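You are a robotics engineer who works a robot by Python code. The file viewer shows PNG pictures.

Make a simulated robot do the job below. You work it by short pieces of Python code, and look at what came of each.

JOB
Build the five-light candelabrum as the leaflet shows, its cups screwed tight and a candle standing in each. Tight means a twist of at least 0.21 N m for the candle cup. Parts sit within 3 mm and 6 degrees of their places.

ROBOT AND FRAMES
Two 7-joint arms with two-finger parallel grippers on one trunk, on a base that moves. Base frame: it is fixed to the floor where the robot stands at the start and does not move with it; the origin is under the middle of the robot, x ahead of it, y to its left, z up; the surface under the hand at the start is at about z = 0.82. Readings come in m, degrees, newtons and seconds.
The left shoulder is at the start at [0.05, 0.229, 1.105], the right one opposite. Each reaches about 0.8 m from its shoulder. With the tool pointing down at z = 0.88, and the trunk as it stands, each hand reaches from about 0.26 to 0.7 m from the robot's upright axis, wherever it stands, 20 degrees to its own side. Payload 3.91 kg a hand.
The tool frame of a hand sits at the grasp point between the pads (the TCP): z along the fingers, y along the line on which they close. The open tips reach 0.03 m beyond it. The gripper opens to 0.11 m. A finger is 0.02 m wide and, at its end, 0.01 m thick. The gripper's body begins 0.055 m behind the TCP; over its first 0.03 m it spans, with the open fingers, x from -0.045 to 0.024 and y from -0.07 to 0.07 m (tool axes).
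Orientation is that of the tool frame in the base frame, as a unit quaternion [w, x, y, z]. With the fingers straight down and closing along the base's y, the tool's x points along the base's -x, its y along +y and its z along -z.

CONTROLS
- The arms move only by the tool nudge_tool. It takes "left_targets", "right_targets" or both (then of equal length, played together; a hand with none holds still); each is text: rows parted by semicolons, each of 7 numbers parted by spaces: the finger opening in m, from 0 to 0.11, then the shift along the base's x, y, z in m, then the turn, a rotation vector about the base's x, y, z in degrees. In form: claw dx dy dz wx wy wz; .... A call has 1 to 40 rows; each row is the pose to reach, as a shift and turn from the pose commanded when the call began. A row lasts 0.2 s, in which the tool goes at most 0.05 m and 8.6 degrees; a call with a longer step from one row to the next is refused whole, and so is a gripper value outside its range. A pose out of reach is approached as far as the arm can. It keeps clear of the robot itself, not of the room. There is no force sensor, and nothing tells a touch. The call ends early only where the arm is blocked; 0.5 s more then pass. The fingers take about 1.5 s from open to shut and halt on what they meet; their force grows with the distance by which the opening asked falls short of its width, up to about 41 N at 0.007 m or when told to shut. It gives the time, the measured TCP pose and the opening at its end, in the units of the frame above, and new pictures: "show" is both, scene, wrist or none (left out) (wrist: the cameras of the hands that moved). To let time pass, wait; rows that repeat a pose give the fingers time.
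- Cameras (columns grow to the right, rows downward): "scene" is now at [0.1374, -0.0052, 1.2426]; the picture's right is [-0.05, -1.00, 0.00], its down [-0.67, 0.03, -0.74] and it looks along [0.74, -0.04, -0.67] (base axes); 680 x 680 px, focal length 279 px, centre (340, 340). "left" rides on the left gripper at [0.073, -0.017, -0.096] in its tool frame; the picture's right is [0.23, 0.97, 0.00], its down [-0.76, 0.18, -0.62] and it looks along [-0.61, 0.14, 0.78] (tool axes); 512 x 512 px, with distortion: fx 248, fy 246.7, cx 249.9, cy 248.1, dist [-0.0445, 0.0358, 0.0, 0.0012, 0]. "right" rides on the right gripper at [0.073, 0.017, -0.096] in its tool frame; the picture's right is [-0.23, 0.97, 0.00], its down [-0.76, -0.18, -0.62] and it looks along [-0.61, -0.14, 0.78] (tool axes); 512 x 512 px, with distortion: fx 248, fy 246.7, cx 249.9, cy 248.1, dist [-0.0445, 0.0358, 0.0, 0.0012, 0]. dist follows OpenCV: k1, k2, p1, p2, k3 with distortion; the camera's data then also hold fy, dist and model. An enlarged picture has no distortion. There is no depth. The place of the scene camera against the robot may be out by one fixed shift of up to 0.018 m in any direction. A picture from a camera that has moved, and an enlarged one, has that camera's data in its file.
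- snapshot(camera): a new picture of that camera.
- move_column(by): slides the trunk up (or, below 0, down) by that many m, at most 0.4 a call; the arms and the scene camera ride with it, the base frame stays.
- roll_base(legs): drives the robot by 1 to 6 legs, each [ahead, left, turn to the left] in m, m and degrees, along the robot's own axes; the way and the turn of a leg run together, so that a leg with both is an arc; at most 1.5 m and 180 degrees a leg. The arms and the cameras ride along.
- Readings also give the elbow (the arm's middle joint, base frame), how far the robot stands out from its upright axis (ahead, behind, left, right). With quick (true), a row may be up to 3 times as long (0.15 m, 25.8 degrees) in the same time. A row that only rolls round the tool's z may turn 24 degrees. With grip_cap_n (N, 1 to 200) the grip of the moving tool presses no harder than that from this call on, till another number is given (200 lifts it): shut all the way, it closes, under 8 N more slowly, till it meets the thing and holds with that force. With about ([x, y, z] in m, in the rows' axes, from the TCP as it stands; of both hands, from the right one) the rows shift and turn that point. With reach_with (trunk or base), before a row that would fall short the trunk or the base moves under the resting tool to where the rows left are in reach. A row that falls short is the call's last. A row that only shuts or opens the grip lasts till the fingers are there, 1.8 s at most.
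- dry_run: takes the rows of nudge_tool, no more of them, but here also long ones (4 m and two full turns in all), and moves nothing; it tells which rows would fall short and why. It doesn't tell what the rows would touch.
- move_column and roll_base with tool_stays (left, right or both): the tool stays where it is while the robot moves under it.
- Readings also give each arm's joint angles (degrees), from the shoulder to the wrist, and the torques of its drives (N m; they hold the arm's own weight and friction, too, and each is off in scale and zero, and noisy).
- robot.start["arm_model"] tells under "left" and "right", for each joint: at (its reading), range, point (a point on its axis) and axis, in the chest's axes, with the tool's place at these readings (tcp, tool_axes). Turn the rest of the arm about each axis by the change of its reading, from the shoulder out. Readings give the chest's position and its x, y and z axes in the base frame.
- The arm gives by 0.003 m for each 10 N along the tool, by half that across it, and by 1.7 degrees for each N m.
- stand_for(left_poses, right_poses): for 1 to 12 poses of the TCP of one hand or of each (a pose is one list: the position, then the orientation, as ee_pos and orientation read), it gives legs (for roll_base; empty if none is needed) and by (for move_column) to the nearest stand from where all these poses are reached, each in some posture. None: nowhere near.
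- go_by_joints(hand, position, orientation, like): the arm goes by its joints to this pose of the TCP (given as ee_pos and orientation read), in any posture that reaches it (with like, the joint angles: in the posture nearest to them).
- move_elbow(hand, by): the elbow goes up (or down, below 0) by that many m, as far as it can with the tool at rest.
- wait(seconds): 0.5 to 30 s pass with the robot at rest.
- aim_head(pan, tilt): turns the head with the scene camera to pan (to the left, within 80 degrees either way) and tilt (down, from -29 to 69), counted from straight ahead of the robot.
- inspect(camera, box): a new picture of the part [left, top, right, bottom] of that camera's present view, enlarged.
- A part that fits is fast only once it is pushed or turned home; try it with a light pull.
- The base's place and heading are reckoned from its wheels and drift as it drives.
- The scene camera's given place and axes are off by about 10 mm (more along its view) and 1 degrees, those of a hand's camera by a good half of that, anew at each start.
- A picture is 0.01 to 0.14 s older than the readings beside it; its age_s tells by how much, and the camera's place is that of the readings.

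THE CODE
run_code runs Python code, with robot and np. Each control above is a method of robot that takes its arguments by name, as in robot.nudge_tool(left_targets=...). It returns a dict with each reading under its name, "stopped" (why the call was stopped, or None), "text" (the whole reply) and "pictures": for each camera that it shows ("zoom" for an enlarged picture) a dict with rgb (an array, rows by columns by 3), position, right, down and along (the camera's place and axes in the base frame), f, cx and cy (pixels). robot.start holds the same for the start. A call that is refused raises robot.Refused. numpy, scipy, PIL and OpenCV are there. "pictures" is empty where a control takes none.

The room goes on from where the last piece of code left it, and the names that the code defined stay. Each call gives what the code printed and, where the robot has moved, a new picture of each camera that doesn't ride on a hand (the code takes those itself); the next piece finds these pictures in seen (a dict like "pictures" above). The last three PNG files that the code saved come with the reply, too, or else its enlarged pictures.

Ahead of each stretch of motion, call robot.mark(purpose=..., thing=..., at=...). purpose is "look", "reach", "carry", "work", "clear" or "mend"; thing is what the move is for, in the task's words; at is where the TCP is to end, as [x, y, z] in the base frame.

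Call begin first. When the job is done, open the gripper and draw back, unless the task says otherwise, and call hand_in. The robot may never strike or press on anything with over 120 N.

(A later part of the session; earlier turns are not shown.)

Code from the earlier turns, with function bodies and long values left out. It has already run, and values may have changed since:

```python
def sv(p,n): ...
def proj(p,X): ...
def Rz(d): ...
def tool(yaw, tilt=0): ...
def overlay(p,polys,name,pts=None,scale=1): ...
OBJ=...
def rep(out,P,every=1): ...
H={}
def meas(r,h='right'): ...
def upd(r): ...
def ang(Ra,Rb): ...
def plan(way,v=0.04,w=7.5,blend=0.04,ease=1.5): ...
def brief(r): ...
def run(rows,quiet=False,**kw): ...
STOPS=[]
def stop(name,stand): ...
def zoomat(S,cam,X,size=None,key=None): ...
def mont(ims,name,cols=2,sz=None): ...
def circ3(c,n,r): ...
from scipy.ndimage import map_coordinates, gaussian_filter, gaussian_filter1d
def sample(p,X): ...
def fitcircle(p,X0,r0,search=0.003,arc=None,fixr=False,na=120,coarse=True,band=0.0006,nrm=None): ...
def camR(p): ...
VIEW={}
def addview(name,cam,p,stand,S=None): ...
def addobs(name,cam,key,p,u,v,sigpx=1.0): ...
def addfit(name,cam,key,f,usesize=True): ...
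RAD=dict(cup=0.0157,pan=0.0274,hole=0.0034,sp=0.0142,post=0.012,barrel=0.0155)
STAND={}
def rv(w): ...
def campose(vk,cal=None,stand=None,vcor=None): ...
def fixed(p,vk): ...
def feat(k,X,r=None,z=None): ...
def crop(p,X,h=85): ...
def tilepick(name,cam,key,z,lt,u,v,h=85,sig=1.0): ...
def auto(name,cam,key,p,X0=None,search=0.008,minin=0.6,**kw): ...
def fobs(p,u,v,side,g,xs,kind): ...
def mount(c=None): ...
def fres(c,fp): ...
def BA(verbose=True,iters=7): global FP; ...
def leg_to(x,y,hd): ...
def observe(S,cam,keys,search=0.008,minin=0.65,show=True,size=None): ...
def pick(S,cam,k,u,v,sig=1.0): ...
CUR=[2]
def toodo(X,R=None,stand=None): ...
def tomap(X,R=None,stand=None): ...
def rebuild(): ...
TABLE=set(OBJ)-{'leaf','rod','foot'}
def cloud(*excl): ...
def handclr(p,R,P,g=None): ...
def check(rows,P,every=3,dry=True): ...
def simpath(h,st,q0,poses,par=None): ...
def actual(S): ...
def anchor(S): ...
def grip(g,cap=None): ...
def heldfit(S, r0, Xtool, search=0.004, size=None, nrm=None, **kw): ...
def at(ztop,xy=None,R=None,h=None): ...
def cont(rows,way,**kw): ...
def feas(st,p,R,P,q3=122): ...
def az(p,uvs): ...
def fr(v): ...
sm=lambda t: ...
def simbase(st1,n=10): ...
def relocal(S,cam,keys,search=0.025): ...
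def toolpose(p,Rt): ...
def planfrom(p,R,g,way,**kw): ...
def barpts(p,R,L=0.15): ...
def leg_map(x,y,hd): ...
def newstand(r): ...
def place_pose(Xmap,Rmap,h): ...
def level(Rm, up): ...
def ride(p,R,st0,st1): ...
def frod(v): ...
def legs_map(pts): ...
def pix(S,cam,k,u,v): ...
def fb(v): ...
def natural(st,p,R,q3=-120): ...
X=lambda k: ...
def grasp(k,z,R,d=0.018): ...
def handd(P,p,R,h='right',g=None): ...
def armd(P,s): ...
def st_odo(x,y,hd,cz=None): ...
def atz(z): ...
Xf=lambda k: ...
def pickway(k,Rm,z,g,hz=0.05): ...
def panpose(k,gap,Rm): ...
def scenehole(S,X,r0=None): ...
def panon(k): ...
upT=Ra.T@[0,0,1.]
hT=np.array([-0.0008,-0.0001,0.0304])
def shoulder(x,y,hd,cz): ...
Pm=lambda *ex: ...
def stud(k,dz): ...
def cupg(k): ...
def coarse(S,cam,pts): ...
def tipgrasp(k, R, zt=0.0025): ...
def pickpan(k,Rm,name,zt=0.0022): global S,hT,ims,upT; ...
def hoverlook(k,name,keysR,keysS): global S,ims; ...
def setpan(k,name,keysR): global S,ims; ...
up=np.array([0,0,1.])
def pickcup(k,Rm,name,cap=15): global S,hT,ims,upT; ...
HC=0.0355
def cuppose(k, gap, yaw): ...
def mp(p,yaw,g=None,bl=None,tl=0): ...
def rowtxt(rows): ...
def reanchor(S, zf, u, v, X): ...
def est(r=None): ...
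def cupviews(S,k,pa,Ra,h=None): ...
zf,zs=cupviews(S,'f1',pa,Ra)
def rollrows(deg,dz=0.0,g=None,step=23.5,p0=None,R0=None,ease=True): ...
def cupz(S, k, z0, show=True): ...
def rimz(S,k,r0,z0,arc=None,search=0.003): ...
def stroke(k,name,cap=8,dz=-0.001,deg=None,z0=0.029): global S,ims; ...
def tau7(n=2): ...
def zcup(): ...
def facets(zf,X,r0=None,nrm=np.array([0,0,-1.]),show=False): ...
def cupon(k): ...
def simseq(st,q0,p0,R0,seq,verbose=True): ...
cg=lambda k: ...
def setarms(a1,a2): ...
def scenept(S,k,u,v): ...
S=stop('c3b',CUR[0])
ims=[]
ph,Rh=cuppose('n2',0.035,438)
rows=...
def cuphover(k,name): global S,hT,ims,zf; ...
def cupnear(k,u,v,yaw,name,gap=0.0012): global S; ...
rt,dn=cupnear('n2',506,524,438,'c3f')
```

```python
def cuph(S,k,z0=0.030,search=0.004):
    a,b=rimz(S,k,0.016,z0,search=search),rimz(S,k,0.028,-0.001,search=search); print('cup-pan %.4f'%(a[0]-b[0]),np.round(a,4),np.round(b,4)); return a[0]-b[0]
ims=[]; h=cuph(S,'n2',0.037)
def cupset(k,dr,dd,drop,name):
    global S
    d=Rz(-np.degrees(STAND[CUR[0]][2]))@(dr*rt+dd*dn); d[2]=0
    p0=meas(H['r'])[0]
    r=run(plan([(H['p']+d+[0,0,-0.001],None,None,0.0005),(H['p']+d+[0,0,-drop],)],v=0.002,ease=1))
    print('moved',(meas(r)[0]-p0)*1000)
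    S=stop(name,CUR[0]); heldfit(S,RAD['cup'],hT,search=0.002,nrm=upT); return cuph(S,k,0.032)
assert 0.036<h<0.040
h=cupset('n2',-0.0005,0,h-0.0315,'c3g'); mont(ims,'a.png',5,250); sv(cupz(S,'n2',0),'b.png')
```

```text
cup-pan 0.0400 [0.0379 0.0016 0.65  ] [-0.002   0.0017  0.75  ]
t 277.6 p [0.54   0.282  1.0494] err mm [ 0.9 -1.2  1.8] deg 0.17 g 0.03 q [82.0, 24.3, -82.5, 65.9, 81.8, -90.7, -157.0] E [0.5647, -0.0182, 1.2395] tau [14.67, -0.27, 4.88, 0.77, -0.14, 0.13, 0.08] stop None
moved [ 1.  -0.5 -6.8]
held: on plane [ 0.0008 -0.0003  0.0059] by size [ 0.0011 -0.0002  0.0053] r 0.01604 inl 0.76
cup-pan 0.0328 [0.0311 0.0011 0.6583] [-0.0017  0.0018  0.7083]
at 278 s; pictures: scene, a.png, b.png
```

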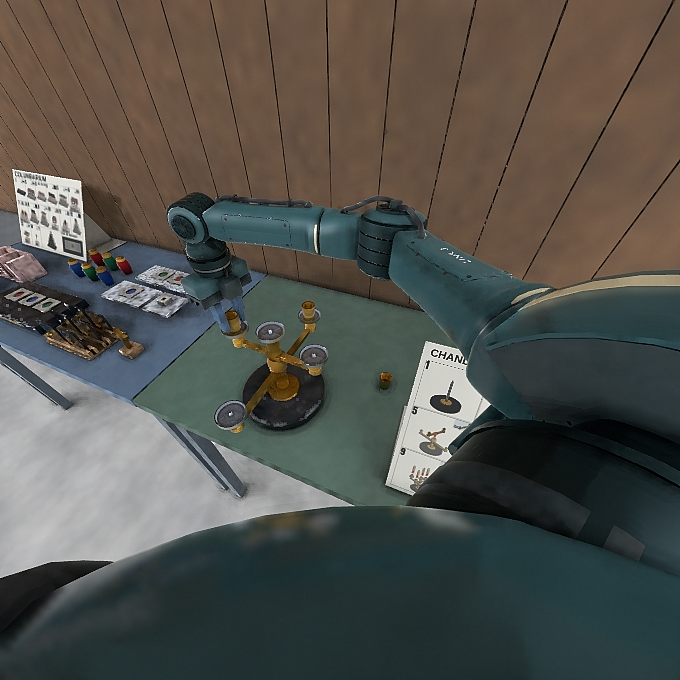

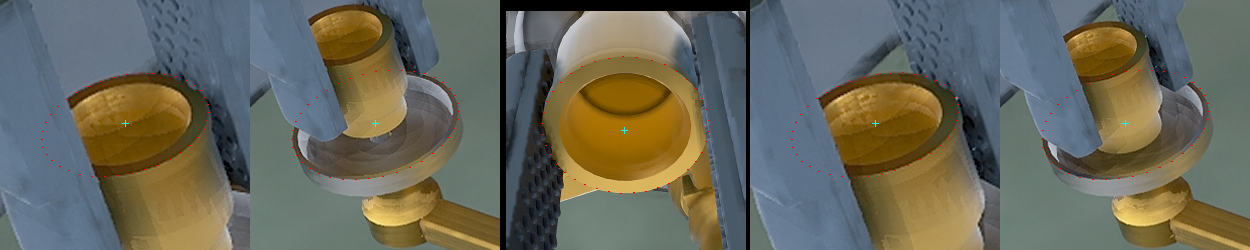

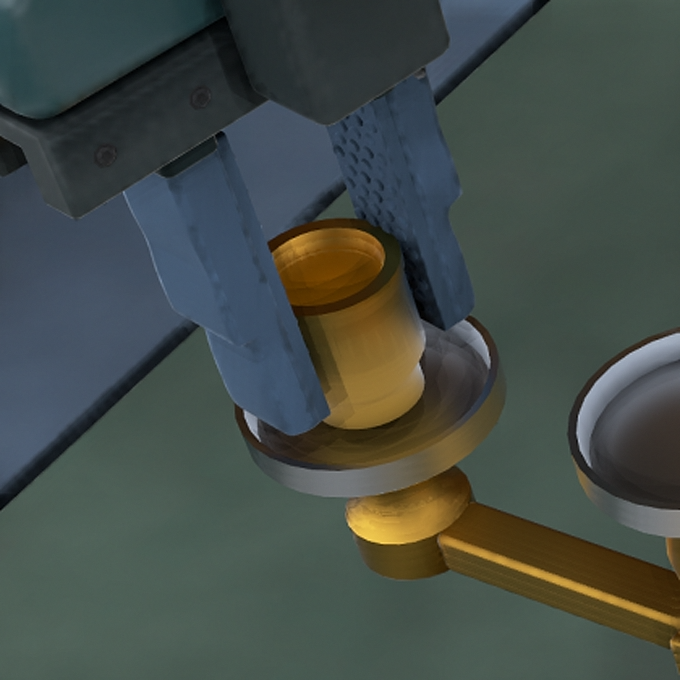

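```python
def turn(k,name,deg,dz):
    global S
    r=run(rollrows(-deg,dz=dz),grip_cap_n=8)
    S=stop(name,CUR[0]); heldfit(S,RAD['cup'],hT,search=0.003,nrm=upT); return r
def back(k,name,deg,z0=0.030,cap=8):
    global S
    run([(H['p'],H['R'],0.037)],quiet=True); run(rollrows(deg),quiet=True)
    S=stop(name,CUR[0]); hs,hp,_=heldfit(S,RAD['cup'],hT,search=0.003,nrm=upT); h=cuph(S,k,z0)
    e=(hs+hp)/2; assert np.linalg.norm(e[:2])<0.003
    p1=H['p']+H['R']@np.array([e[0],e[1]+0.0002,0])*0.6
    run([(p1,H['R'],0.0)],grip_cap_n=cap); return h
robot.mark(purpose='work',thing='screw the candle cup on',at=[float(v) for v in H['p']])
ims=[]
turn('n2','c3h',163-H['q'][6],-0.0003)
h=back('n2','c3i',H['q'][6]+163,0.031)
assert h<0.0324
turn('n2','c3j',163-H['q'][6],-0.0009)
h=back('n2','c3k',H['q'][6]+163,0.030)
mont(ims,'a.png',4,250)
```

```text
t 281.0 p [0.54   0.2828 1.0491] err mm [ 0.9 -0.4  1.8] deg 0.27 g 0.0297 q [72.6, 21.6, -64.8, 65.5, 67.4, -99.4, 160.6] E [0.5532, -0.0157, 1.1958] tau [14.28, 0.33, 4.44, 1.61, -0.07, -0.2, 0.15] stop None
held: on plane [-0.0003 -0.0003  0.0059] by size [ 0.0002 -0.0002  0.0051] r 0.01607 inl 0.70
held: on plane [-0.0003 -0.0008  0.0059] by size [ 0.0006 -0.0006  0.0045] r 0.01616 inl 0.97
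cup-pan 0.0320 [0.0297 0.0009 0.6667] [-0.0023  0.0015  0.6583]
t 286.3 p [0.5386 0.2814 1.0478] err mm [-0.2 -2.   0.5] deg 0.19 g 0.0293 q [82.1, 24.1, -83.2, 65.6, 82.1, -90.4, -160.7] E [0.5655, -0.0166, 1.2369] tau [16.35, -0.35, 5.02, 0.54, -0.04, 0.03, 0.07] stop None
t 289.7 p [0.54   0.2826 1.0464] err mm [ 1.2 -0.8  0. ] deg 0.14 g 0.0293 q [72.9, 21.8, -65.5, 65.8, 68.0, -99.1, 161.0] E [0.5543, -0.0143, 1.1993] tau [15.5, -0.07, 5.02, 2.25, -0.14, -0.21, 0.1] stop None
held: on plane [-0.0005 -0.0005  0.0059] by size [ 0.0006 -0.0002  0.0044] r 0.01619 inl 0.72
held: on plane [ 0.0001 -0.0011  0.0059] by size [ 0.0005 -0.001   0.0052] r 0.01606 inl 0.84
cup-pan 0.0311 [0.0285 0.0001 0.6833] [-0.0026  0.0007  0.6333]
t 295.1 p [0.5381 0.282  1.0474] err mm [-0.3 -1.6  1. ] deg 0.13 g 0.0294 q [81.8, 24.0, -83.0, 65.6, 81.8, -90.3, -160.9] E [0.5642, -0.0169, 1.2406] tau [16.24, 0.17, 5.32, 0.52, -0.04, 0.03, 0.05] stop None
at 295 s; pictures: scene, a.png
```

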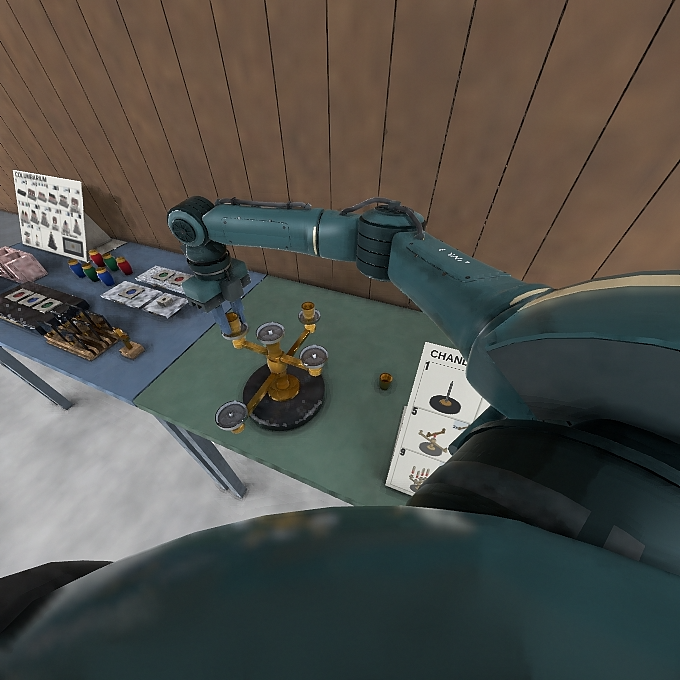

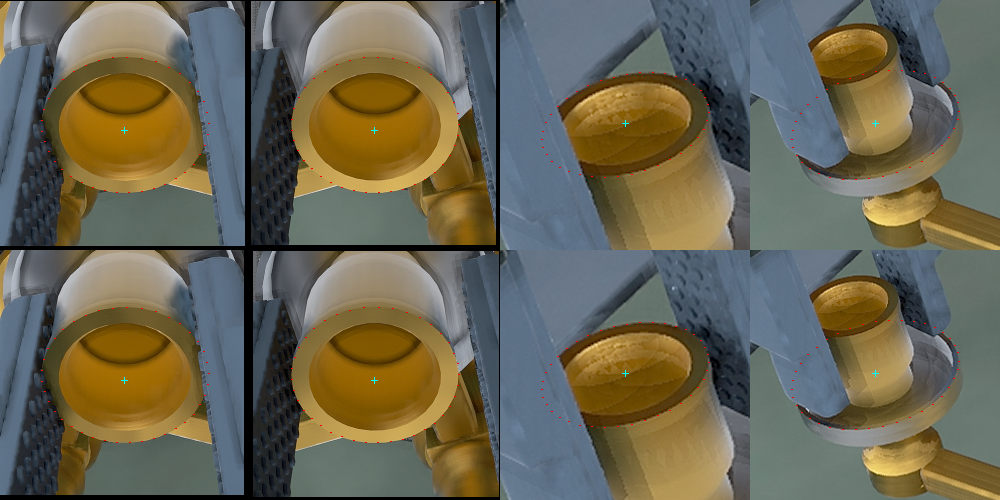

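```python
ims=[]
turn('n2','c3l',163-H['q'][6],-0.0009)
h=back('n2','c3m',180,0.029)
def phase():
    return np.degrees(np.angle(facets(zcup(),np.array(hT))[32]))/32
ph0=phase()
turn('n2','c3n',60,-0.0002); ph1=phase(); print('phase',ph0,ph1); cuph(S,'n2',0.029)
mont(ims,'a.png',4,250)
```

```text
t 298.7 p [0.5387 0.2836 1.0472] err mm [ 0.3 -0.   1.7] deg 0.24 g 0.0294 q [72.8, 21.6, -65.4, 65.4, 67.8, -99.2, 160.7] E [0.5495, -0.0149, 1.1957] tau [15.53, 0.39, 4.84, 1.98, -0.08, -0.07, 0.12] stop None
held: on plane [-0.0003 -0.0004  0.0059] by size [ 0.0006 -0.0002  0.0046] r 0.01616 inl 0.73
held: on plane [-0.0031 -0.0011  0.0059] by size [-0.0022 -0.0009  0.0047] r 0.01614 inl 0.96
cup-pan 0.0298 [0.0273 0.0043 0.325 ] [-0.0026  0.0009  0.625 ]
t 302.3 p [0.5381 0.2842 1.0472] err mm [-0.  -1.1  1.7] deg 0.14 g 0.0291 q [79.1, 23.3, -77.6, 65.3, 77.6, -93.0, -17.6] E [0.5602, -0.0159, 1.2246] tau [16.2, -0.35, 4.98, 0.65, -0.09, -0.15, 0.06] stop None
t 303.5 p [0.5386 0.2844 1.0468] err mm [ 0.5 -0.9  1.5] deg 0.17 g 0.0296 q [77.2, 22.8, -74.3, 64.9, 74.8, -94.6, 42.1] E [0.5581, -0.0154, 1.2183] tau [14.27, -0.63, 4.7, 1.02, 0.06, -0.09, 0.11] stop None
held: on plane [-0.001  -0.0004  0.0059] by size [-0.0004 -0.0003  0.005 ] r 0.01609 inl 0.79
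phase 4.623161780393907 4.736967905692234
cup-pan 0.0300 [0.0273 0.0001 0.475 ] [-0.0027  0.0006  0.7167]
at 303 s; pictures: scene, a.png
```

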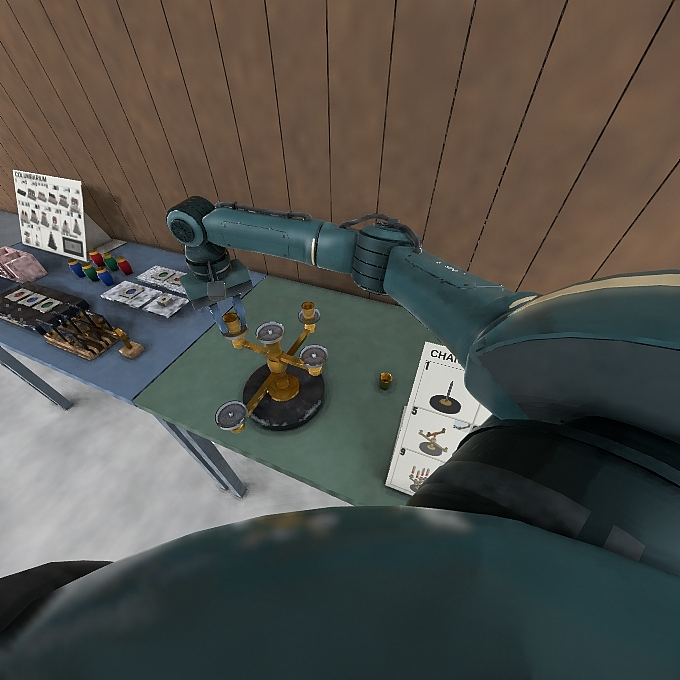

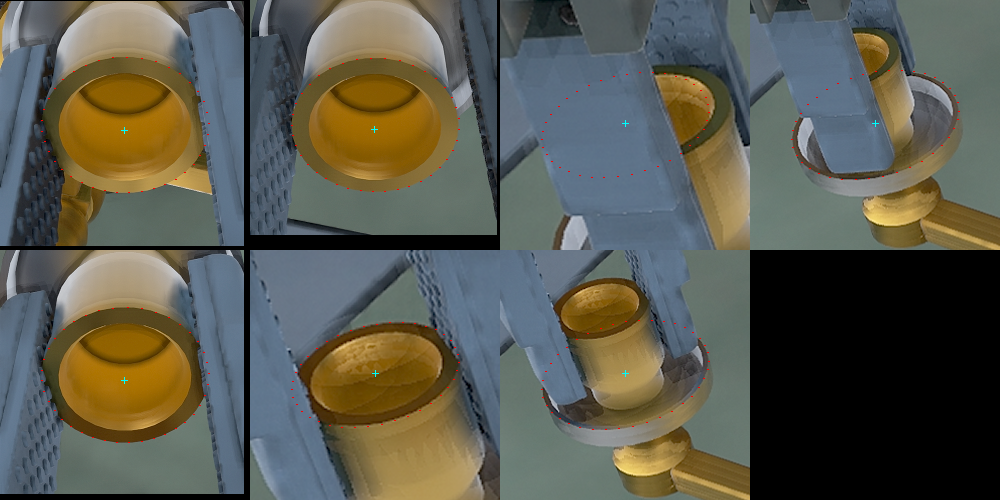

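```python
def toseat(k,name,step=50):
    ph0=phase(); g0=H['r']['right_opening']
    while H['q'][6]+15<163:
        r=run(rollrows(-min(step,150-H['q'][6]+10),dz=-0.0001),grip_cap_n=8); ph1=phase()
        d=(ph1-ph0+5.625)%11.25-5.625; print('  phase %.2f d %.2f'%(ph1,d))
        if abs(d)>1.0 or abs(r['right_opening']-g0)>0.0005 or r['right_joint torques'][6]>0.19: return True
        ph0=ph1
    return False
print(toseat('n2','c3o',45))
S=stop('c3o',CUR[0]); ims=[]; heldfit(S,RAD['cup'],hT,search=0.003,nrm=upT); cuph(S,'n2',0.028); mont(ims,'a.png',4,250)
```

```text
t 304.4 p [0.5386 0.2842 1.0468] err mm [ 0.5 -1.1  1.6] deg 0.26 g 0.0296 q [76.0, 22.5, -71.8, 65.0, 72.9, -95.9, 86.8] E [0.5562, -0.0169, 1.2118] tau [15.64, -0.36, 5.22, 2.03, -0.04, 0.01, 0.14] stop None
  phase 4.83 d 0.13
t 305.5 p [0.5378 0.2853 1.0467] err mm [-0.3 -0.   1.6] deg 0.15 g 0.0304 q [74.2, 21.7, -68.4, 64.8, 69.9, -97.4, 130.9] E [0.5538, -0.0139, 1.2064] tau [15.09, -0.71, 4.87, 2.36, 0.21, -0.21, 0.19] stop None
  phase -3.43 d 2.99
True
held: on plane [-0.0025  0.0001  0.0059] by size [-0.005  -0.0004  0.0093] r 0.01548 inl 0.35
cup-pan 0.0298 [0.029  0.0034 0.5417] [-0.0009  0.0039  0.6917]
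at 306 s; pictures: scene, a.png
```

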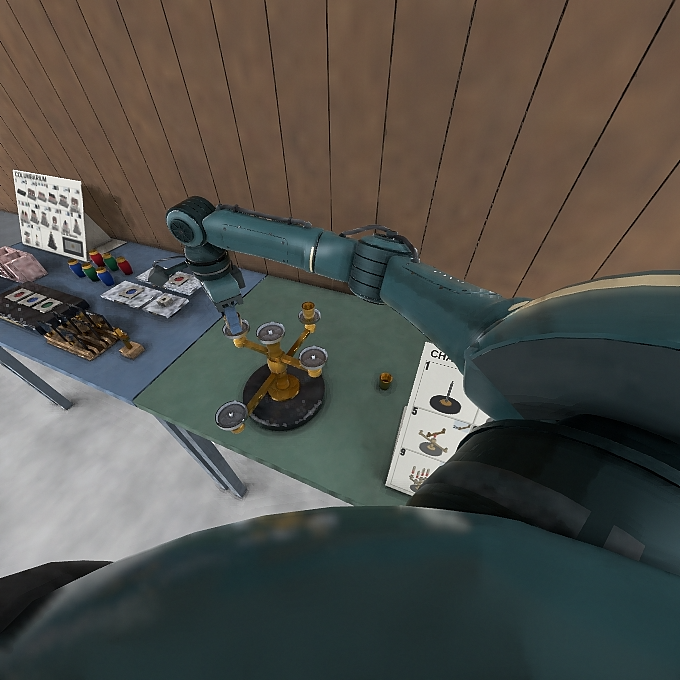

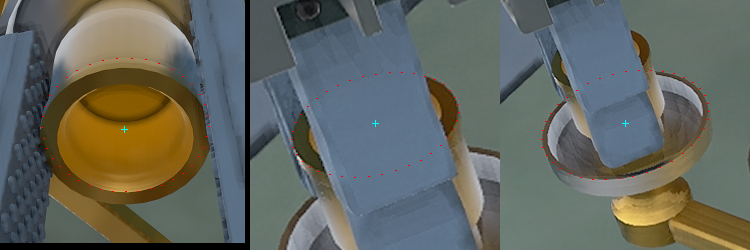

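```python
X0=-0.0012
def tighten(k,name,backdeg,xguess):
    global S,ims
    ims=[]; hs,hp,_=heldfit(S,RAD['cup'],[xguess,-0.0002,hT[2]],search=0.004,nrm=upT); e=(hs+hp)/2
    p1=H['p']+H['R']@np.array([e[0]-X0,0,0])*0.9
    run([(H['p'],H['R'],0.039)],quiet=True)
    run(plan([(p1,Rz(backdeg)@H['R'])],v=0.01,w=8,ease=0.5),quiet=True)
    S=stop(name,CUR[0]); hs,hp,_=heldfit(S,RAD['cup'],[X0,-0.0002,hT[2]],search=0.004,nrm=upT); e=(hs+hp)/2
    p1=H['p']+H['R']@np.array([0.5*(e[0]-X0),0.9*(e[1]+0.0002),0])
    r=run([(p1,H['R'],0.0)],grip_cap_n=30); ph0=phase(); print('  phase %.2f'%ph0)
    for i in range(6):
        q0=H['q'][6]; r=run(rollrows(-5,step=6,ease=False)); t=r['right_joint torques'][6]; print('  dq %.1f tau %.2f phase %.2f'%(H['q'][6]-q0,t,phase()))
        if t>0.42 or H['q'][6]>160: break
    S=stop(name+'t',CUR[0]); cuph(S,k,0.028,search=0.007); observe(S,'scene',[j for j in ('n1','f2','rod','n2') if 'cup_'+j not in OBJ and j!=k]); mont(ims,'a.png',4,250)
tighten('n2','c3p',14.25,-0.005)
```

```text
held: on plane [-0.0051 -0.0004  0.0059] by size [-0.0044 -0.0002  0.005 ] r 0.01610 inl 0.83
held: on plane [-0.0017  0.0004  0.0059] by size [-0.0008  0.0006  0.0046] r 0.01615 inl 0.94
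t 308.4 p [0.5401 0.2828 1.0459] err mm [-0.9 -1.3  0.8] deg 0.05 g 0.0296 q [74.4, 22.3, -68.9, 65.0, 70.5, -97.0, 116.4] E [0.5544, -0.0164, 1.2038] tau [15.87, 0.11, 4.84, 1.97, -0.03, -0.12, 0.07] stop None
  phase -1.59
t 309.0 p [0.5433 0.282  1.0454] err mm [ 2.3 -2.1  0.3] deg 0.65 g 0.0296 q [74.2, 22.2, -68.4, 65.0, 69.9, -97.3, 120.7] E [0.5527, -0.0161, 1.2055] tau [15.14, -0.55, 4.98, 2.41, 0.51, -0.19, 0.46] stop None
  dq 4.3 tau 0.46 phase -1.53
cup-pan 0.0299 [0.0294 0.0039 0.4833] [-0.0005  0.0043  0.6917]
at 309 s; pictures: scene, a.png
```

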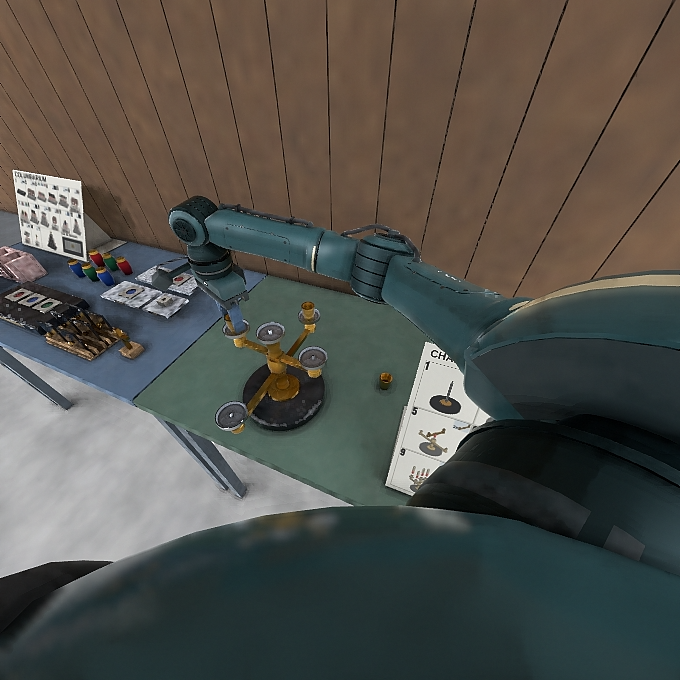

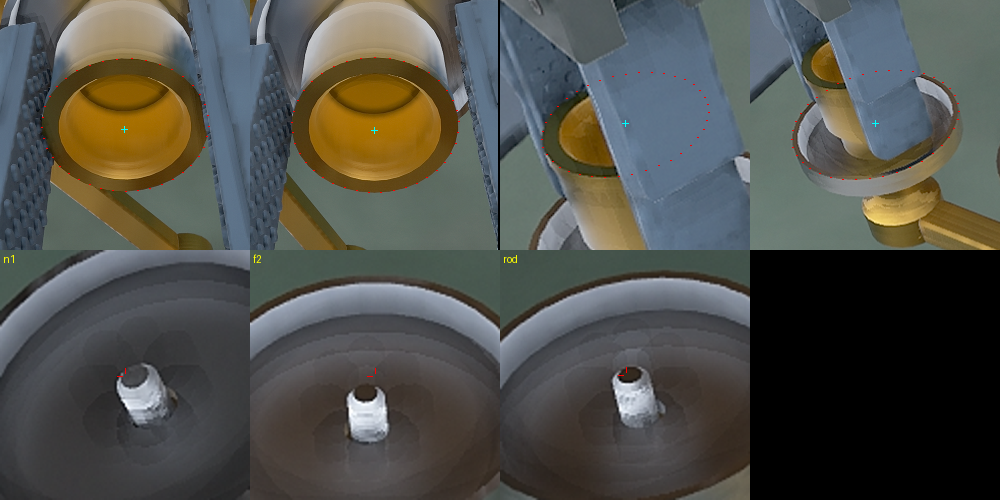

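```python
cupon('n2')
def armang(S,c_uv,pts):
    c=scenept(S,'rod',*c_uv); out={}
    for k,u,v in pts:
        d=scenept(S,k,u,v)-c; a=(np.degrees(np.arctan2(d[1],d[0]))+45)%90-45; print(k,d,'r %.4f angle %.2f'%(np.linalg.norm(d[:2]),a)); out[k]=a
    return out
A=armang(S,(630,375),[('n1',134,377),('f2',366,393)])
zs=fixed(zoomat({'scene':fixed(S['scene'],(S['name'],'scene')),'z':{}},'scene',Xf('rod')-[0,0,0.13],size=130),(S['name'],'scene')); sv(zs,'a.png')
```

```text
n1 [-0.15    0.0042 -0.0755] r 0.1500 angle -1.61
f2 [-0.0066 -0.0946 -0.0276] r 0.0948 angle -3.99
at 309 s; pictures: a.png
```

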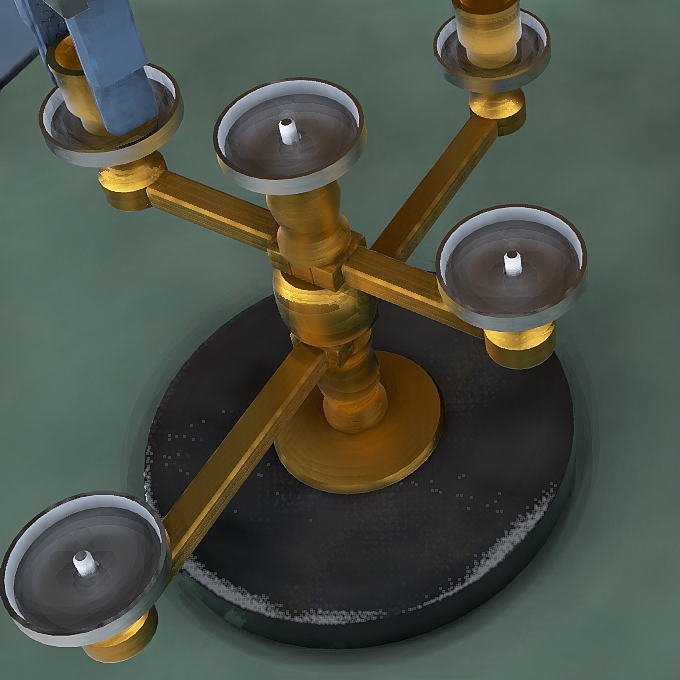

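```python
def polyphase(zf,X,r0,arcs,Ns=range(16,100),search=0.003,w=6):
    f=fitcircle(zf,X,r0,search=search); c=f['c']; r=f['r']
    px=np.linalg.norm(c-zf['position'])/zf['f']; ds=np.arange(-w*px,w*px,px/5); E=[];AA=[]
    for a0,a1 in arcs:
        A=np.radians(np.arange(a0,a1,0.25)); U=np.c_[np.cos(A),np.sin(A),0*A]
        I=sample(zf,c+U[:,None,:]*(r+ds)[None,:,None]); g=np.linalg.norm(gaussian_filter1d(gaussian_filter1d(I,2,axis=0),5,axis=1,order=1),axis=-1)**4
        e=(g*ds).sum(1)/g.sum(1); E.append(np.clip(e-gaussian_filter1d(e,32),-0.005*r0,0.005*r0)); AA.append(A)
    e=np.concatenate(E);A=np.concatenate(AA); sp={N:np.mean(e*np.exp(1j*N*A)) for N in Ns}
    print('r %.4f inl %.2f'%(r,f['inl']),[(n,round(abs(sp[n])*1e6),round(float(np.degrees(np.angle(sp[n]))/n),2)) for n in sorted(sp,key=lambda n:-abs(sp[n]))[:3]],'N32',round(abs(sp[32])*1e6),round(float(np.degrees(np.angle(sp[32]))/32),2)); return sp
polyphase(zs,Xf('disc'),RAD['disc'],[(-80,-30),(100,170)]); polyphase(zs,Xf('collar'),0.04,[(-150,-20)])
for s in STOPS:
    for key in s['z']:
        if key[1] in ('disc','collar'):
            try: print(s['name'],key,end=' '); polyphase(fixed(s['z'][key],(s['name'],key[0])),Xf(key[1]),RAD[key[1]],[(-180,180)])
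            except Exception as ex: print(ex)
```

```text
r 0.0992 inl 0.68 [(17, 57, 9.19), (67, 54, -1.56), (98, 53, -1.69)] N32 36 -0.09
r 0.0398 inl 0.69 [(26, 26, 2.03), (16, 26, -6.6), (25, 24, 5.45)] N32 19 -0.91
B0 ('scene', 'disc') r 0.0990 inl 0.89 [(48, 40, -0.14), (20, 30, 8.31), (16, 25, 7.83)] N32 22 4.49
C0 ('scene', 'disc') r 0.0991 inl 0.88 [(18, 37, -1.77), (17, 32, 7.16), (48, 31, -0.58)] N32 7 2.03
afterB1 ('scene', 'disc') r 0.0991 inl 0.94 [(17, 35, 8.0), (48, 28, -0.12), (24, 24, 2.02)] N32 15 5.46
D0 ('scene', 'disc') r 0.0991 inl 0.85 [(19, 34, 7.29), (18, 29, -0.49), (17, 28, 4.85)] N32 14 5.22
F0 ('right', 'disc') r 0.0989 inl 0.57 [(21, 57, -6.74), (24, 55, 0.47), (17, 49, -2.92)] N32 23 -4.93
F0 ('scene', 'disc') r 0.0991 inl 0.80 [(18, 44, -3.12), (48, 42, -0.43), (84, 31, 1.95)] N32 14 -5.5
p4d ('right', 'disc') r 0.0987 inl 0.47 [(18, 53, -5.63), (17, 48, -3.77), (20, 46, -6.24)] N32 18 -2.68
p4d ('right', 'collar') r 0.0394 inl 0.41 [(19, 23, -5.8), (18, 22, 4.08), (22, 22, 6.78)] N32 7 2.13
at 309 s; pictures: none, as the robot has not moved
```

```python
def footyaw(S):
    vs=(S['name'],'scene')
    if vs not in VIEW: addview(S['name'],'scene',S['scene'],S['stand'],S)
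    zs=fixed(zoomat({'scene':fixed(S['scene'],vs),'z':{}},'scene',Xf('disc'),size=113),vs)
    import io,contextlib
    for X_,arcs in ((Xf('disc'),[(-60,0)]),(Xf('disc'),[(60,120)]),(Xf('disc'),[(-160,-80)]),(Xf('disc')-[0,0,0.0235],[(-170,-90)])):
        with contextlib.redirect_stdout(io.StringIO()): sp=polyphase(zs,X_,RAD['disc'],arcs,Ns=[32,47,48,49])
        print(arcs,round(abs(sp[48])*1e6),round(float(np.degrees(np.angle(sp[48]))/48),2))
    return zs
zs=footyaw(S); sv(zs,'a.png')
```

```text
[(-60, 0)] 55 -2.99
[(60, 120)] 51 0.09
[(-160, -80)] 50 -0.99
[(-170, -90)] 11 1.24
at 309 s; pictures: a.png
```

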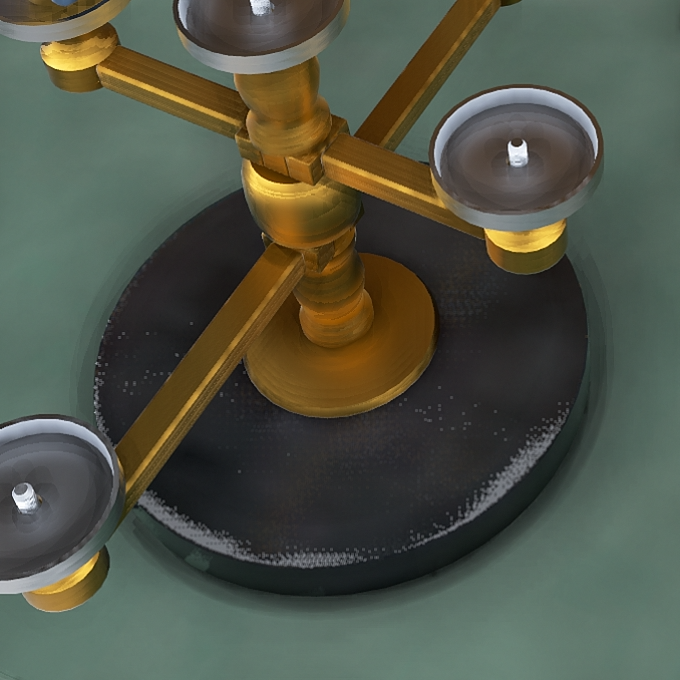

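```python
def swing(k,a_now,da,frac=0.75):
    c=Xf('rod'); L={'n2':(0.095,90),'f2':(0.095,-90),'f1':(0.15,0),'n1':(0.15,180)}[k]
    u=lambda a:L[0]*np.array([np.cos(np.radians(L[1]+a)),np.sin(np.radians(L[1]+a)),0]); B=Rz(-np.degrees(STAND[CUR[0]][2]))
    return run([(H['p']+B@(u(a_now+da*t)-u(a_now)),Rz(da*t*frac)@H['R'],H['g']) for t in (0.2,0.5,0.8,1.0)])
robot.mark(purpose='work',thing='set the short arm square',at=[float(v) for v in H['p']+[-0.0066,0,0]])
swing('n2',-4.0,4.0)
setarms(-1.6,0)
robot.mark(purpose='clear',thing='candle cup',at=[float(v) for v in H['p']+[0,0,0.05]])
r=grip(0.046,200)
S=stop('c3q',CUR[0]); ims=[]; observe(S,'scene',['n1','f2','rod']); mont(ims,'a.png',4,250)
pa,Ra=tomap(*meas(H['r'])); print(pa,np.degrees(np.arctan2(Ra[1,0],Ra[0,0])),H['q'])
```

```text
t 310.0 p [0.5362 0.2834 1.0465] err mm [ 1.8 -1.2  1.4] deg 0.56 g 0.0297 q [74.1, 22.1, -68.6, 66.0, 69.8, -97.5, 119.3] E [0.5558, -0.0157, 1.206] tau [15.23, -1.74, 5.22, 2.07, 0.65, -0.06, 0.29] stop None
t 310.5 p [0.5344 0.2841 1.0446] err mm [-0.  -0.5 -0.5] deg 0.24 g 0.0457 q [74.0, 21.8, -68.5, 65.7, 70.0, -97.5, 119.7] E [0.5546, -0.0117, 1.2071] tau [15.49, -0.47, 5.16, 1.54, 0.03, 0.03, 0.12] stop None
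[0.5265 0.3032 1.0446] 160.07993836430404 [ 74.   21.8 -68.5  65.7  70.  -97.5 119.7]
at 311 s; pictures: scene, a.png
```

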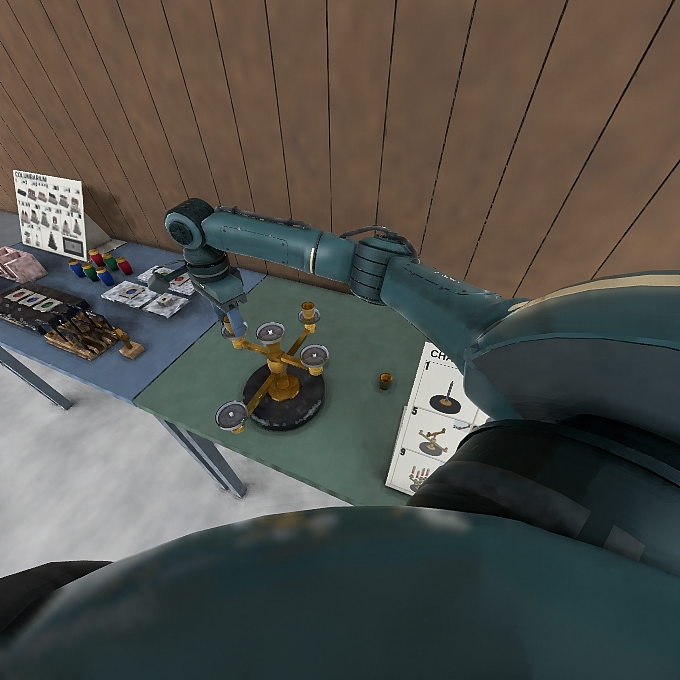

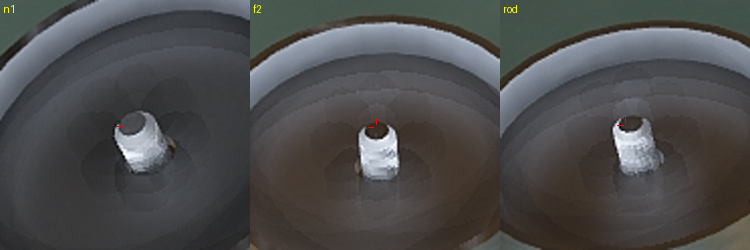

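```python
A=armang(S,(630,124),[('n1',133,124),('f2',377,131)]); setarms(A['n1'],A['f2'])
def cupgp(k,yaw):
    Rm=tool(yaw,0); return toodo(np.r_[Xf(k)[:2],Xf(k)[2]+0.0065]-Rm@[X0,0,0],Rm)
pm,_=tomap(H['p'],H['R'])
for yw in (360,340):
    p,R=cupgp('cup1',yw)
    rows=plan([mp(pm+[0,0,0.06],162,0.046,0.025),mp([0.62,0.17,1.10],260,0.048,0.06),mp([0.655,0.01,1.02],yw-10,None,0.05),(p+[0,0,0.034],R,0.048)],v=0.04,w=14,ease=2)
    print(len(rows)); o=check(cont(rows,[(p,)]),cloud('cup1','cup_n2'),2)
```

```text
n1 [-0.1497  0.0039 -0.0755] r 0.1498 angle -1.50
f2 [-0.0013 -0.0948 -0.0276] r 0.0948 angle -0.77
20
0 [0.534 0.285 1.054] [75, 22, -69, 66, 71, -98, 119] E [ 0.56 -0.01  1.21] sw 110 arm 0.096 hand 0.013 err 0.000
2 [0.544 0.27  1.104] [80, 25, -70, 70, 76, -102, 108] E [ 0.57 -0.02  1.24] sw 108 arm 0.113 hand 0.040 err 0.000
4 [0.568 0.232 1.103] [81, 34, -72, 77, 80, -101, 82] E [ 0.59 -0.06  1.24] sw 104 arm 0.108 hand 0.035 err 0.000
6 [0.592 0.194 1.102] [82, 42, -75, 83, 83, -99, 53] E [ 0.61 -0.1   1.25] sw 101 arm 0.113 hand 0.034 err 0.000
8 [0.614 0.154 1.096] [82, 50, -77, 89, 85, -97, 24] E [ 0.62 -0.14  1.25] sw 98 arm 0.118 hand 0.037 err 0.000
10 [0.628 0.11  1.081] [81, 59, -79, 95, 86, -94, -5] E [ 0.63 -0.19  1.25] sw 95 arm 0.120 hand 0.055 err 0.000
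12 [0.637 0.062 1.058] [79, 68, -81, 102, 85, -89, -34] E [ 0.63 -0.24  1.25] sw 92 arm 0.120 hand 0.060 err 0.000
14 [0.646 0.013 1.032] [76, 76, -84, 107, 85, -84, -64] E [ 0.62 -0.28  1.26] sw 88 arm 0.122 hand 0.079 err 0.000
16 [ 0.647 -0.025  0.97 ] [69, 80, -89, 108, 80, -73, -85] E [ 0.61 -0.31  1.25] sw 80 arm 0.084 hand 0.060 err 0.000
18 [ 0.642 -0.038  0.905] [63, 78, -94, 104, 76, -62, -89] E [ 0.61 -0.3   1.24] sw 74 arm 0.045 hand 0.057 err 0.000
20 [ 0.642 -0.04   0.879] [60, 76, -95, 101, 75, -59, -90] E [ 0.61 -0.29  1.23] sw 72 arm 0.037 hand 0.056 err 0.000
21 [ 0.642 -0.04   0.862] [59, 74, -96, 99, 74, -56, -90] E [ 0.61 -0.29  1.22] sw 70 arm 0.034 hand 0.060 err 0.000
min arm 0.034 (row 21) hand 0.013 (row 0)
every row is in reach
19
0 [0.534 0.285 1.054] [75, 22, -69, 66, 71, -98, 119] E [ 0.56 -0.01  1.21] sw 110 arm 0.096 hand 0.013 err 0.000
2 [0.543 0.271 1.104] [80, 25, -70, 69, 76, -102, 109] E [ 0.57 -0.02  1.24] sw 108 arm 0.113 hand 0.040 err 0.000
4 [0.567 0.233 1.103] [81, 34, -72, 77, 80, -101, 83] E [ 0.59 -0.06  1.24] sw 104 arm 0.108 hand 0.035 err 0.000
6 [0.591 0.196 1.102] [82, 42, -75, 83, 83, -99, 55] E [ 0.61 -0.1   1.25] sw 101 arm 0.113 hand 0.034 err 0.000
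8 [0.613 0.155 1.096] [82, 50, -77, 89, 85, -97, 26] E [ 0.62 -0.14  1.25] sw 98 arm 0.118 hand 0.037 err 0.000
10 [0.63  0.105 1.079] [81, 60, -79, 96, 86, -93, -2] E [ 0.63 -0.2   1.25] sw 95 arm 0.119 hand 0.053 err 0.000
12 [0.641 0.044 1.049] [77, 71, -82, 104, 85, -87, -32] E [ 0.62 -0.26  1.25] sw 90 arm 0.120 hand 0.070 err 0.000
14 [ 0.648 -0.012  1.003] [72, 80, -86, 108, 83, -79, -60] E [ 0.61 -0.3   1.26] sw 84 arm 0.108 hand 0.061 err 0.000
16 [ 0.644 -0.033  0.931] [65, 79, -91, 106, 78, -67, -68] E [ 0.61 -0.31  1.24] sw 77 arm 0.058 hand 0.062 err 0.000
18 [ 0.642 -0.04   0.896] [61, 78, -93, 104, 75, -61, -70] E [ 0.61 -0.3   1.23] sw 73 arm 0.041 hand 0.055 err 0.000
20 [ 0.642 -0.04   0.862] [58, 74, -95, 99, 74, -57, -70] E [ 0.61 -0.29  1.22] sw 70 arm 0.034 hand 0.060 err 0.000
min arm 0.034 (row 20) hand 0.013 (row 0)
every row is in reach
at 311 s; pictures: scene
```

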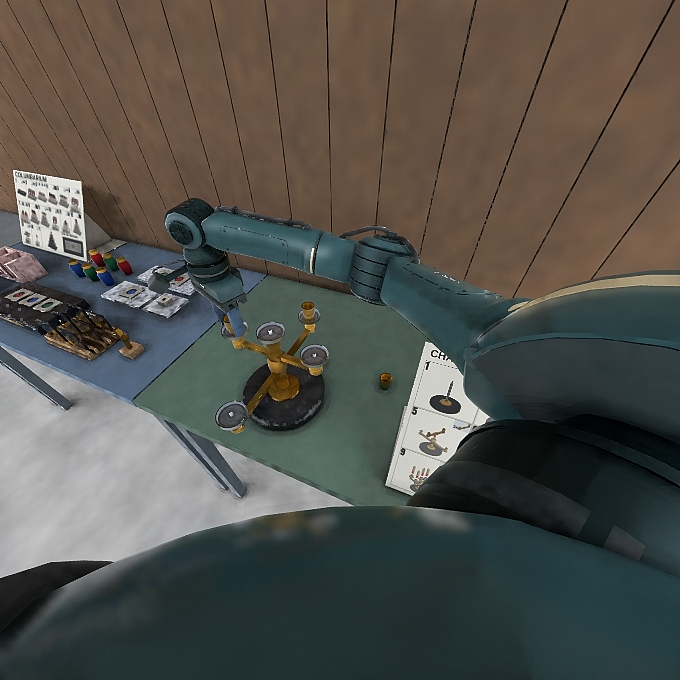

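```python
p,R=cupgp('cup1',360)
rows=plan([mp(pm+[0,0,0.068],162,0.046,0.022),mp([0.625,0.18,1.105],260,0.048,0.06),mp([0.657,0.01,1.02],350,None,0.05),(p+[0,0,0.034],R,0.048)],v=0.04,w=14,ease=2)
robot.mark(purpose='reach',thing='candle cup',at=[float(v) for v in p])
r=run(rows,quick=True)
S=stop('c1b',CUR[0]); ims=[]; observe(S,'right',['cup1'],search=0.005); BA(False); pa,Ra=actual(S); print((toodo(pa)-H['p'])*1000,ang(toodo(pa,Ra)[1],H['R']))
sv(S['right'],'b.png'); mont(ims,'a.png',4,250)
o=check(plan([(p,)],v=0.018),cloud('cup1'),2,dry=False)
```

```text
t 314.9 p [ 0.6429 -0.04    0.8962] err mm [ 1.3 -0.1  0.5] deg 0.33 g 0.0476 q [48.3, 77.4, -78.6, 103.4, 73.7, -63.8, -91.1] E [0.6086, -0.3049, 1.2242] tau [6.53, 7.07, 5.12, 1.12, -0.13, 0.09, 0.1] stop None
cup1 [ 0.6451 -0.0162  0.8552] r 0.0159 inl 0.99 
[0.4543 0.3545 0.1063] 0.2532737451786243
0 [ 0.642 -0.04   0.891] [48, 77, -79, 103, 73, -63, -91] E [ 0.61 -0.3   1.22] sw 77 arm 0.038 hand 0.055 err 0.000
2 [ 0.642 -0.04   0.866] [46, 75, -80, 100, 72, -60, -91] E [ 0.61 -0.3   1.21] sw 75 arm 0.033 hand 0.059 err 0.000
3 [ 0.642 -0.04   0.862] [46, 74, -80, 99, 72, -60, -91] E [ 0.61 -0.3   1.21] sw 75 arm 0.032 hand 0.060 err 0.000
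min arm 0.032 (row 3) hand 0.055 (row 0)
at 315 s; pictures: scene, b.png, a.png
```

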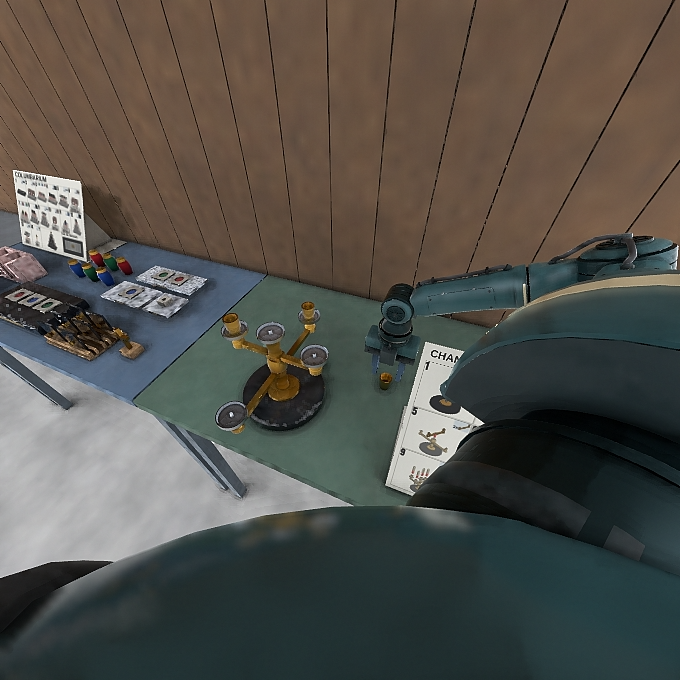

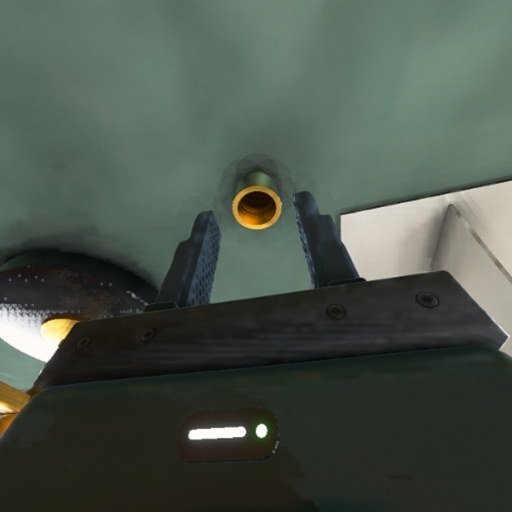

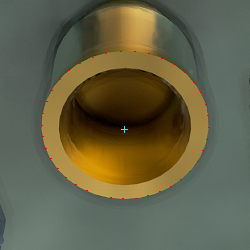

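```python
def pickcup(k,yaw,name,cap=15):
    global S,hT,upT,ims
    anchor(S); p,R=cupgp(k,yaw); run(plan([(p,R,0.044)],v=0.018,ease=1.2))
    S=stop(name+'c',CUR[0]); ims=[]; observe(S,'right',[k],search=0.003); BA(False); anchor(S)
    pa,Ra=actual(S); upT=Ra.T@[0,0,1.]; hs,hp,zf=heldfit(S,RAD['cup'],Ra.T@(Xf(k)-pa),nrm=upT)
    e=H['R']@np.array([hp[0]-X0,hp[1],0]); print('off axis',(hp*1000).round(2))
    rows=[(H['p'],H['R'],0.0)]
    if abs(hp[0]-X0)>0.0007 or abs(hp[1])>0.0015: p=H['p']+e; rows=[(p,H['R'],0.040),(p,H['R'],0.0)]
    run(rows,grip_cap_n=cap)
    S=stop(name+'d',CUR[0]); addview(S['name'],'right',S['right'],S['stand'],S); pa,Ra=actual(S)
    upT=Ra.T@[0,0,1.]; hs,hp,zf=heldfit(S,RAD['cup'],[X0,0,(Ra.T@(Xf(k)-pa))[2]],nrm=upT); hT=(hp+hs)/2; print('hT',hT,upT)
    OBJ.pop(k,None); TABLE.discard(k)
pickcup('cup1',360,'c1'); mont(ims,'a.png',4,250)
ph,Rh=cuppose('n1',0.035,474)
rows=plan([mp([0.648,-0.005,1.0],370,None,0.05),mp([0.60,0.03,1.11],400,None,0.06),mp([0.43,0.11,1.11],450,None,0.06),mp([0.38,0.20,1.08],470,None,0.02),(ph,Rh)],v=0.04,w=8.4,ease=2.5)
print(len(rows)); o=check(rows,cloud(),2)
r2=rollrows(-323,p0=ph-[0,0,0.041],R0=Rh); o2=simpath('right',H['st'],o[-1]['q'],[(ph-[0,0,0.02],Rh)]+[(a,b) for a,b,g in r2]); rep(o2,cloud('pan_n1','arm1'),4)
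```

```text
anchor shift mm [0.5 0.4 0.1] deg 0.25
t 316.1 p [ 0.64   -0.0404  0.8618] err mm [-1.5 -0.5  0.1] deg 0.33 g 0.0441 q [48.4, 74.3, -83.7, 99.0, 72.1, -58.6, -90.9] E [0.6061, -0.2921, 1.212] tau [6.92, 6.27, 4.95, 0.63, -0.03, 0.02, 0.0] stop None
cup1 [ 0.6438 -0.0156  0.8552] r 0.0158 inl 1.00 
anchor shift mm [-0.8 -1.1 -1.1] deg 0.20
held: on plane [-0.0008 -0.0012  0.0053] by size [-0.0016 -0.0014  0.0064] r 0.01579 inl 1.00
off axis [-0.84 -1.21  5.27]
t 317.7 p [ 0.6411 -0.0407  0.8619] err mm [0.5 0.4 1.3] deg 0.57 g 0.03 q [48.4, 74.3, -83.7, 99.5, 71.2, -59.0, -90.0] E [0.6074, -0.2925, 1.2113] tau [6.95, 6.75, 4.79, 1.14, -0.06, 0.12, 0.11] stop None
held: on plane [-0.0013 -0.0001  0.0067] by size [-0.0015 -0.0002  0.0069] r 0.01592 inl 0.80
hT [-0.0014 -0.0002  0.0068] [ 0.0078  0.0023 -1.    ]
19
0 [ 0.641 -0.04   0.868] [49, 75, -83, 100, 72, -59, -91] E [ 0.61 -0.3   1.22] sw 74 arm 0.033 hand 0.057 err 0.000
2 [ 0.642 -0.035  0.929] [54, 79, -80, 107, 76, -68, -96] E [ 0.61 -0.31  1.24] sw 78 arm 0.055 hand 0.064 err 0.000
4 [ 0.636 -0.024  1.007] [62, 82, -75, 113, 82, -79, -103] E [ 0.61 -0.32  1.25] sw 85 arm 0.103 hand 0.057 err 0.000
6 [ 0.611 -0.004  1.072] [69, 80, -70, 117, 86, -91, -114] E [ 0.61 -0.3   1.26] sw 92 arm 0.125 hand 0.073 err 0.000
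8 [0.572 0.02  1.105] [73, 74, -68, 121, 89, -97, -121] E [ 0.62 -0.27  1.26] sw 96 arm 0.123 hand 0.078 err 0.000
10 [0.519 0.048 1.11 ] [76, 65, -70, 124, 89, -99, -125] E [ 0.63 -0.23  1.25] sw 98 arm 0.119 hand 0.069 err 0.000
12 [0.464 0.078 1.109] [79, 55, -73, 125, 89, -100, -130] E [ 0.63 -0.17  1.25] sw 99 arm 0.115 hand 0.073 err 0.000
14 [0.415 0.126 1.1  ] [81, 41, -78, 120, 87, -99, -139] E [ 0.61 -0.1   1.25] sw 99 arm 0.112 hand 0.097 err 0.000
16 [0.384 0.189 1.072] [82, 29, -84, 107, 84, -94, -154] E [ 0.58 -0.04  1.24] sw 97 arm 0.113 hand 0.076 err 0.000
18 [0.383 0.2   1.043] [81, 27, -88, 103, 82, -90, -158] E [ 0.57 -0.03  1.24] sw 95 arm 0.110 hand 0.047 err 0.000
min arm 0.033 (row 0) hand 0.047 (row 18)
every row is in reach
0 [0.383 0.2   1.023] [80, 27, -90, 103, 80, -88, -158] E [ 0.57 -0.03  1.23] sw 94 arm 0.104 hand 0.071 err 0.000
4 [0.383 0.2   1.002] [75, 27, -88, 102, 76, -88, -78] E [ 0.57 -0.03  1.21] sw 96 arm 0.085 hand 0.062 err 0.000
8 [0.383 0.2   1.002] [71, 27, -83, 102, 73, -91, 13] E [ 0.57 -0.04  1.19] sw 101 arm 0.068 hand 0.063 err 0.000
12 [0.383 0.2   1.002] [67, 26, -78, 102, 70, -95, 104] E [ 0.56 -0.04  1.17] sw 106 arm 0.050 hand 0.074 err 0.000
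15 [0.383 0.2   1.002] [64, 25, -75, 102, 68, -98, 161] E [ 0.56 -0.04  1.16] sw 110 arm 0.038 hand 0.074 err 0.000
at 318 s; pictures: scene, a.png
```

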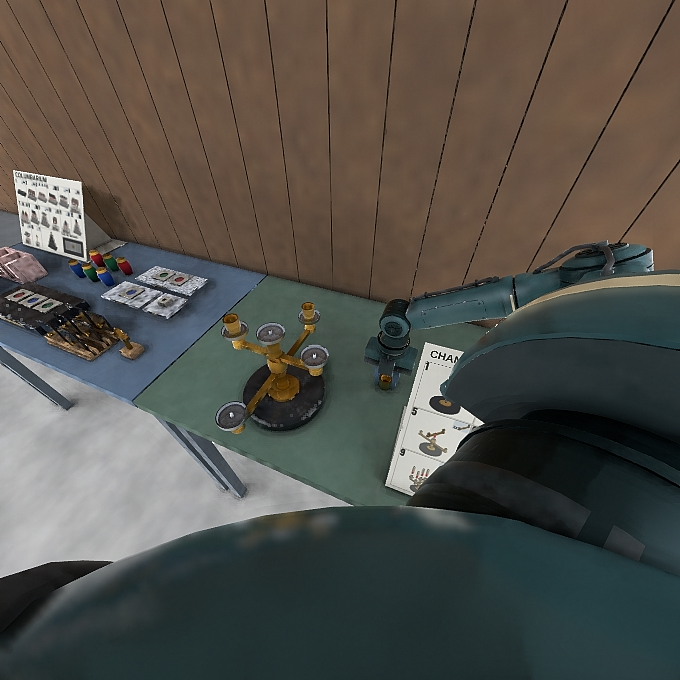

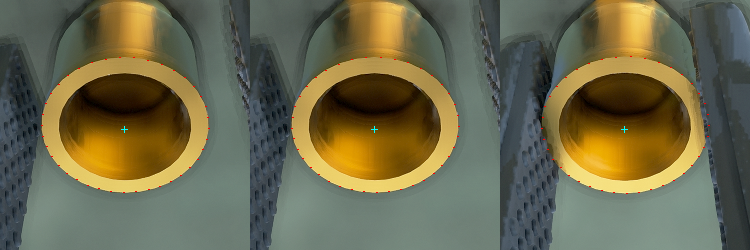

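```python
robot.mark(purpose='carry',thing='candle cup',at=[float(v) for v in ph-[0,0,0.041]])
r=run(rows)
r=robot.move_elbow(hand='right',by=0.06); print(r['stopped']); upd(r); brief(r)
cuphover('n1','c1e')
```

```text
t 321.9 p [0.384  0.2013 1.0451] err mm [1.5 1.  2.5] deg 0.13 g 0.0299 q [75.2, 26.7, -79.5, 103.2, 78.0, -96.4, -159.4] E [0.5707, -0.0332, 1.2044] tau [12.88, 0.11, 6.06, 1.19, -0.14, 0.14, 0.05] stop None
None
t 323.0 p [0.3845 0.2015 1.0447] err mm [2.  1.2 2.1] deg 0.44 g 0.0299 q [87.7, 27.3, -95.4, 103.1, 86.4, -83.9, -158.2] E [0.5753, -0.031, 1.2685] tau [13.7, -0.58, 6.64, -0.16, -0.13, 0.07, 0.06] stop None
held: on plane [-0.0013 -0.0002  0.0068] by size [-0.0015 -0.0002  0.007 ] r 0.01593 inl 0.83
pan fit [-0.3596 -0.6348 -2.    ] 0.027939029956036816 0.7083333333333334
est [ 1.1268  1.3565 37.237 ] [-0.002   0.0036] pred px [511.0727 513.6282]
at 323 s; pictures: scene, a.png
```

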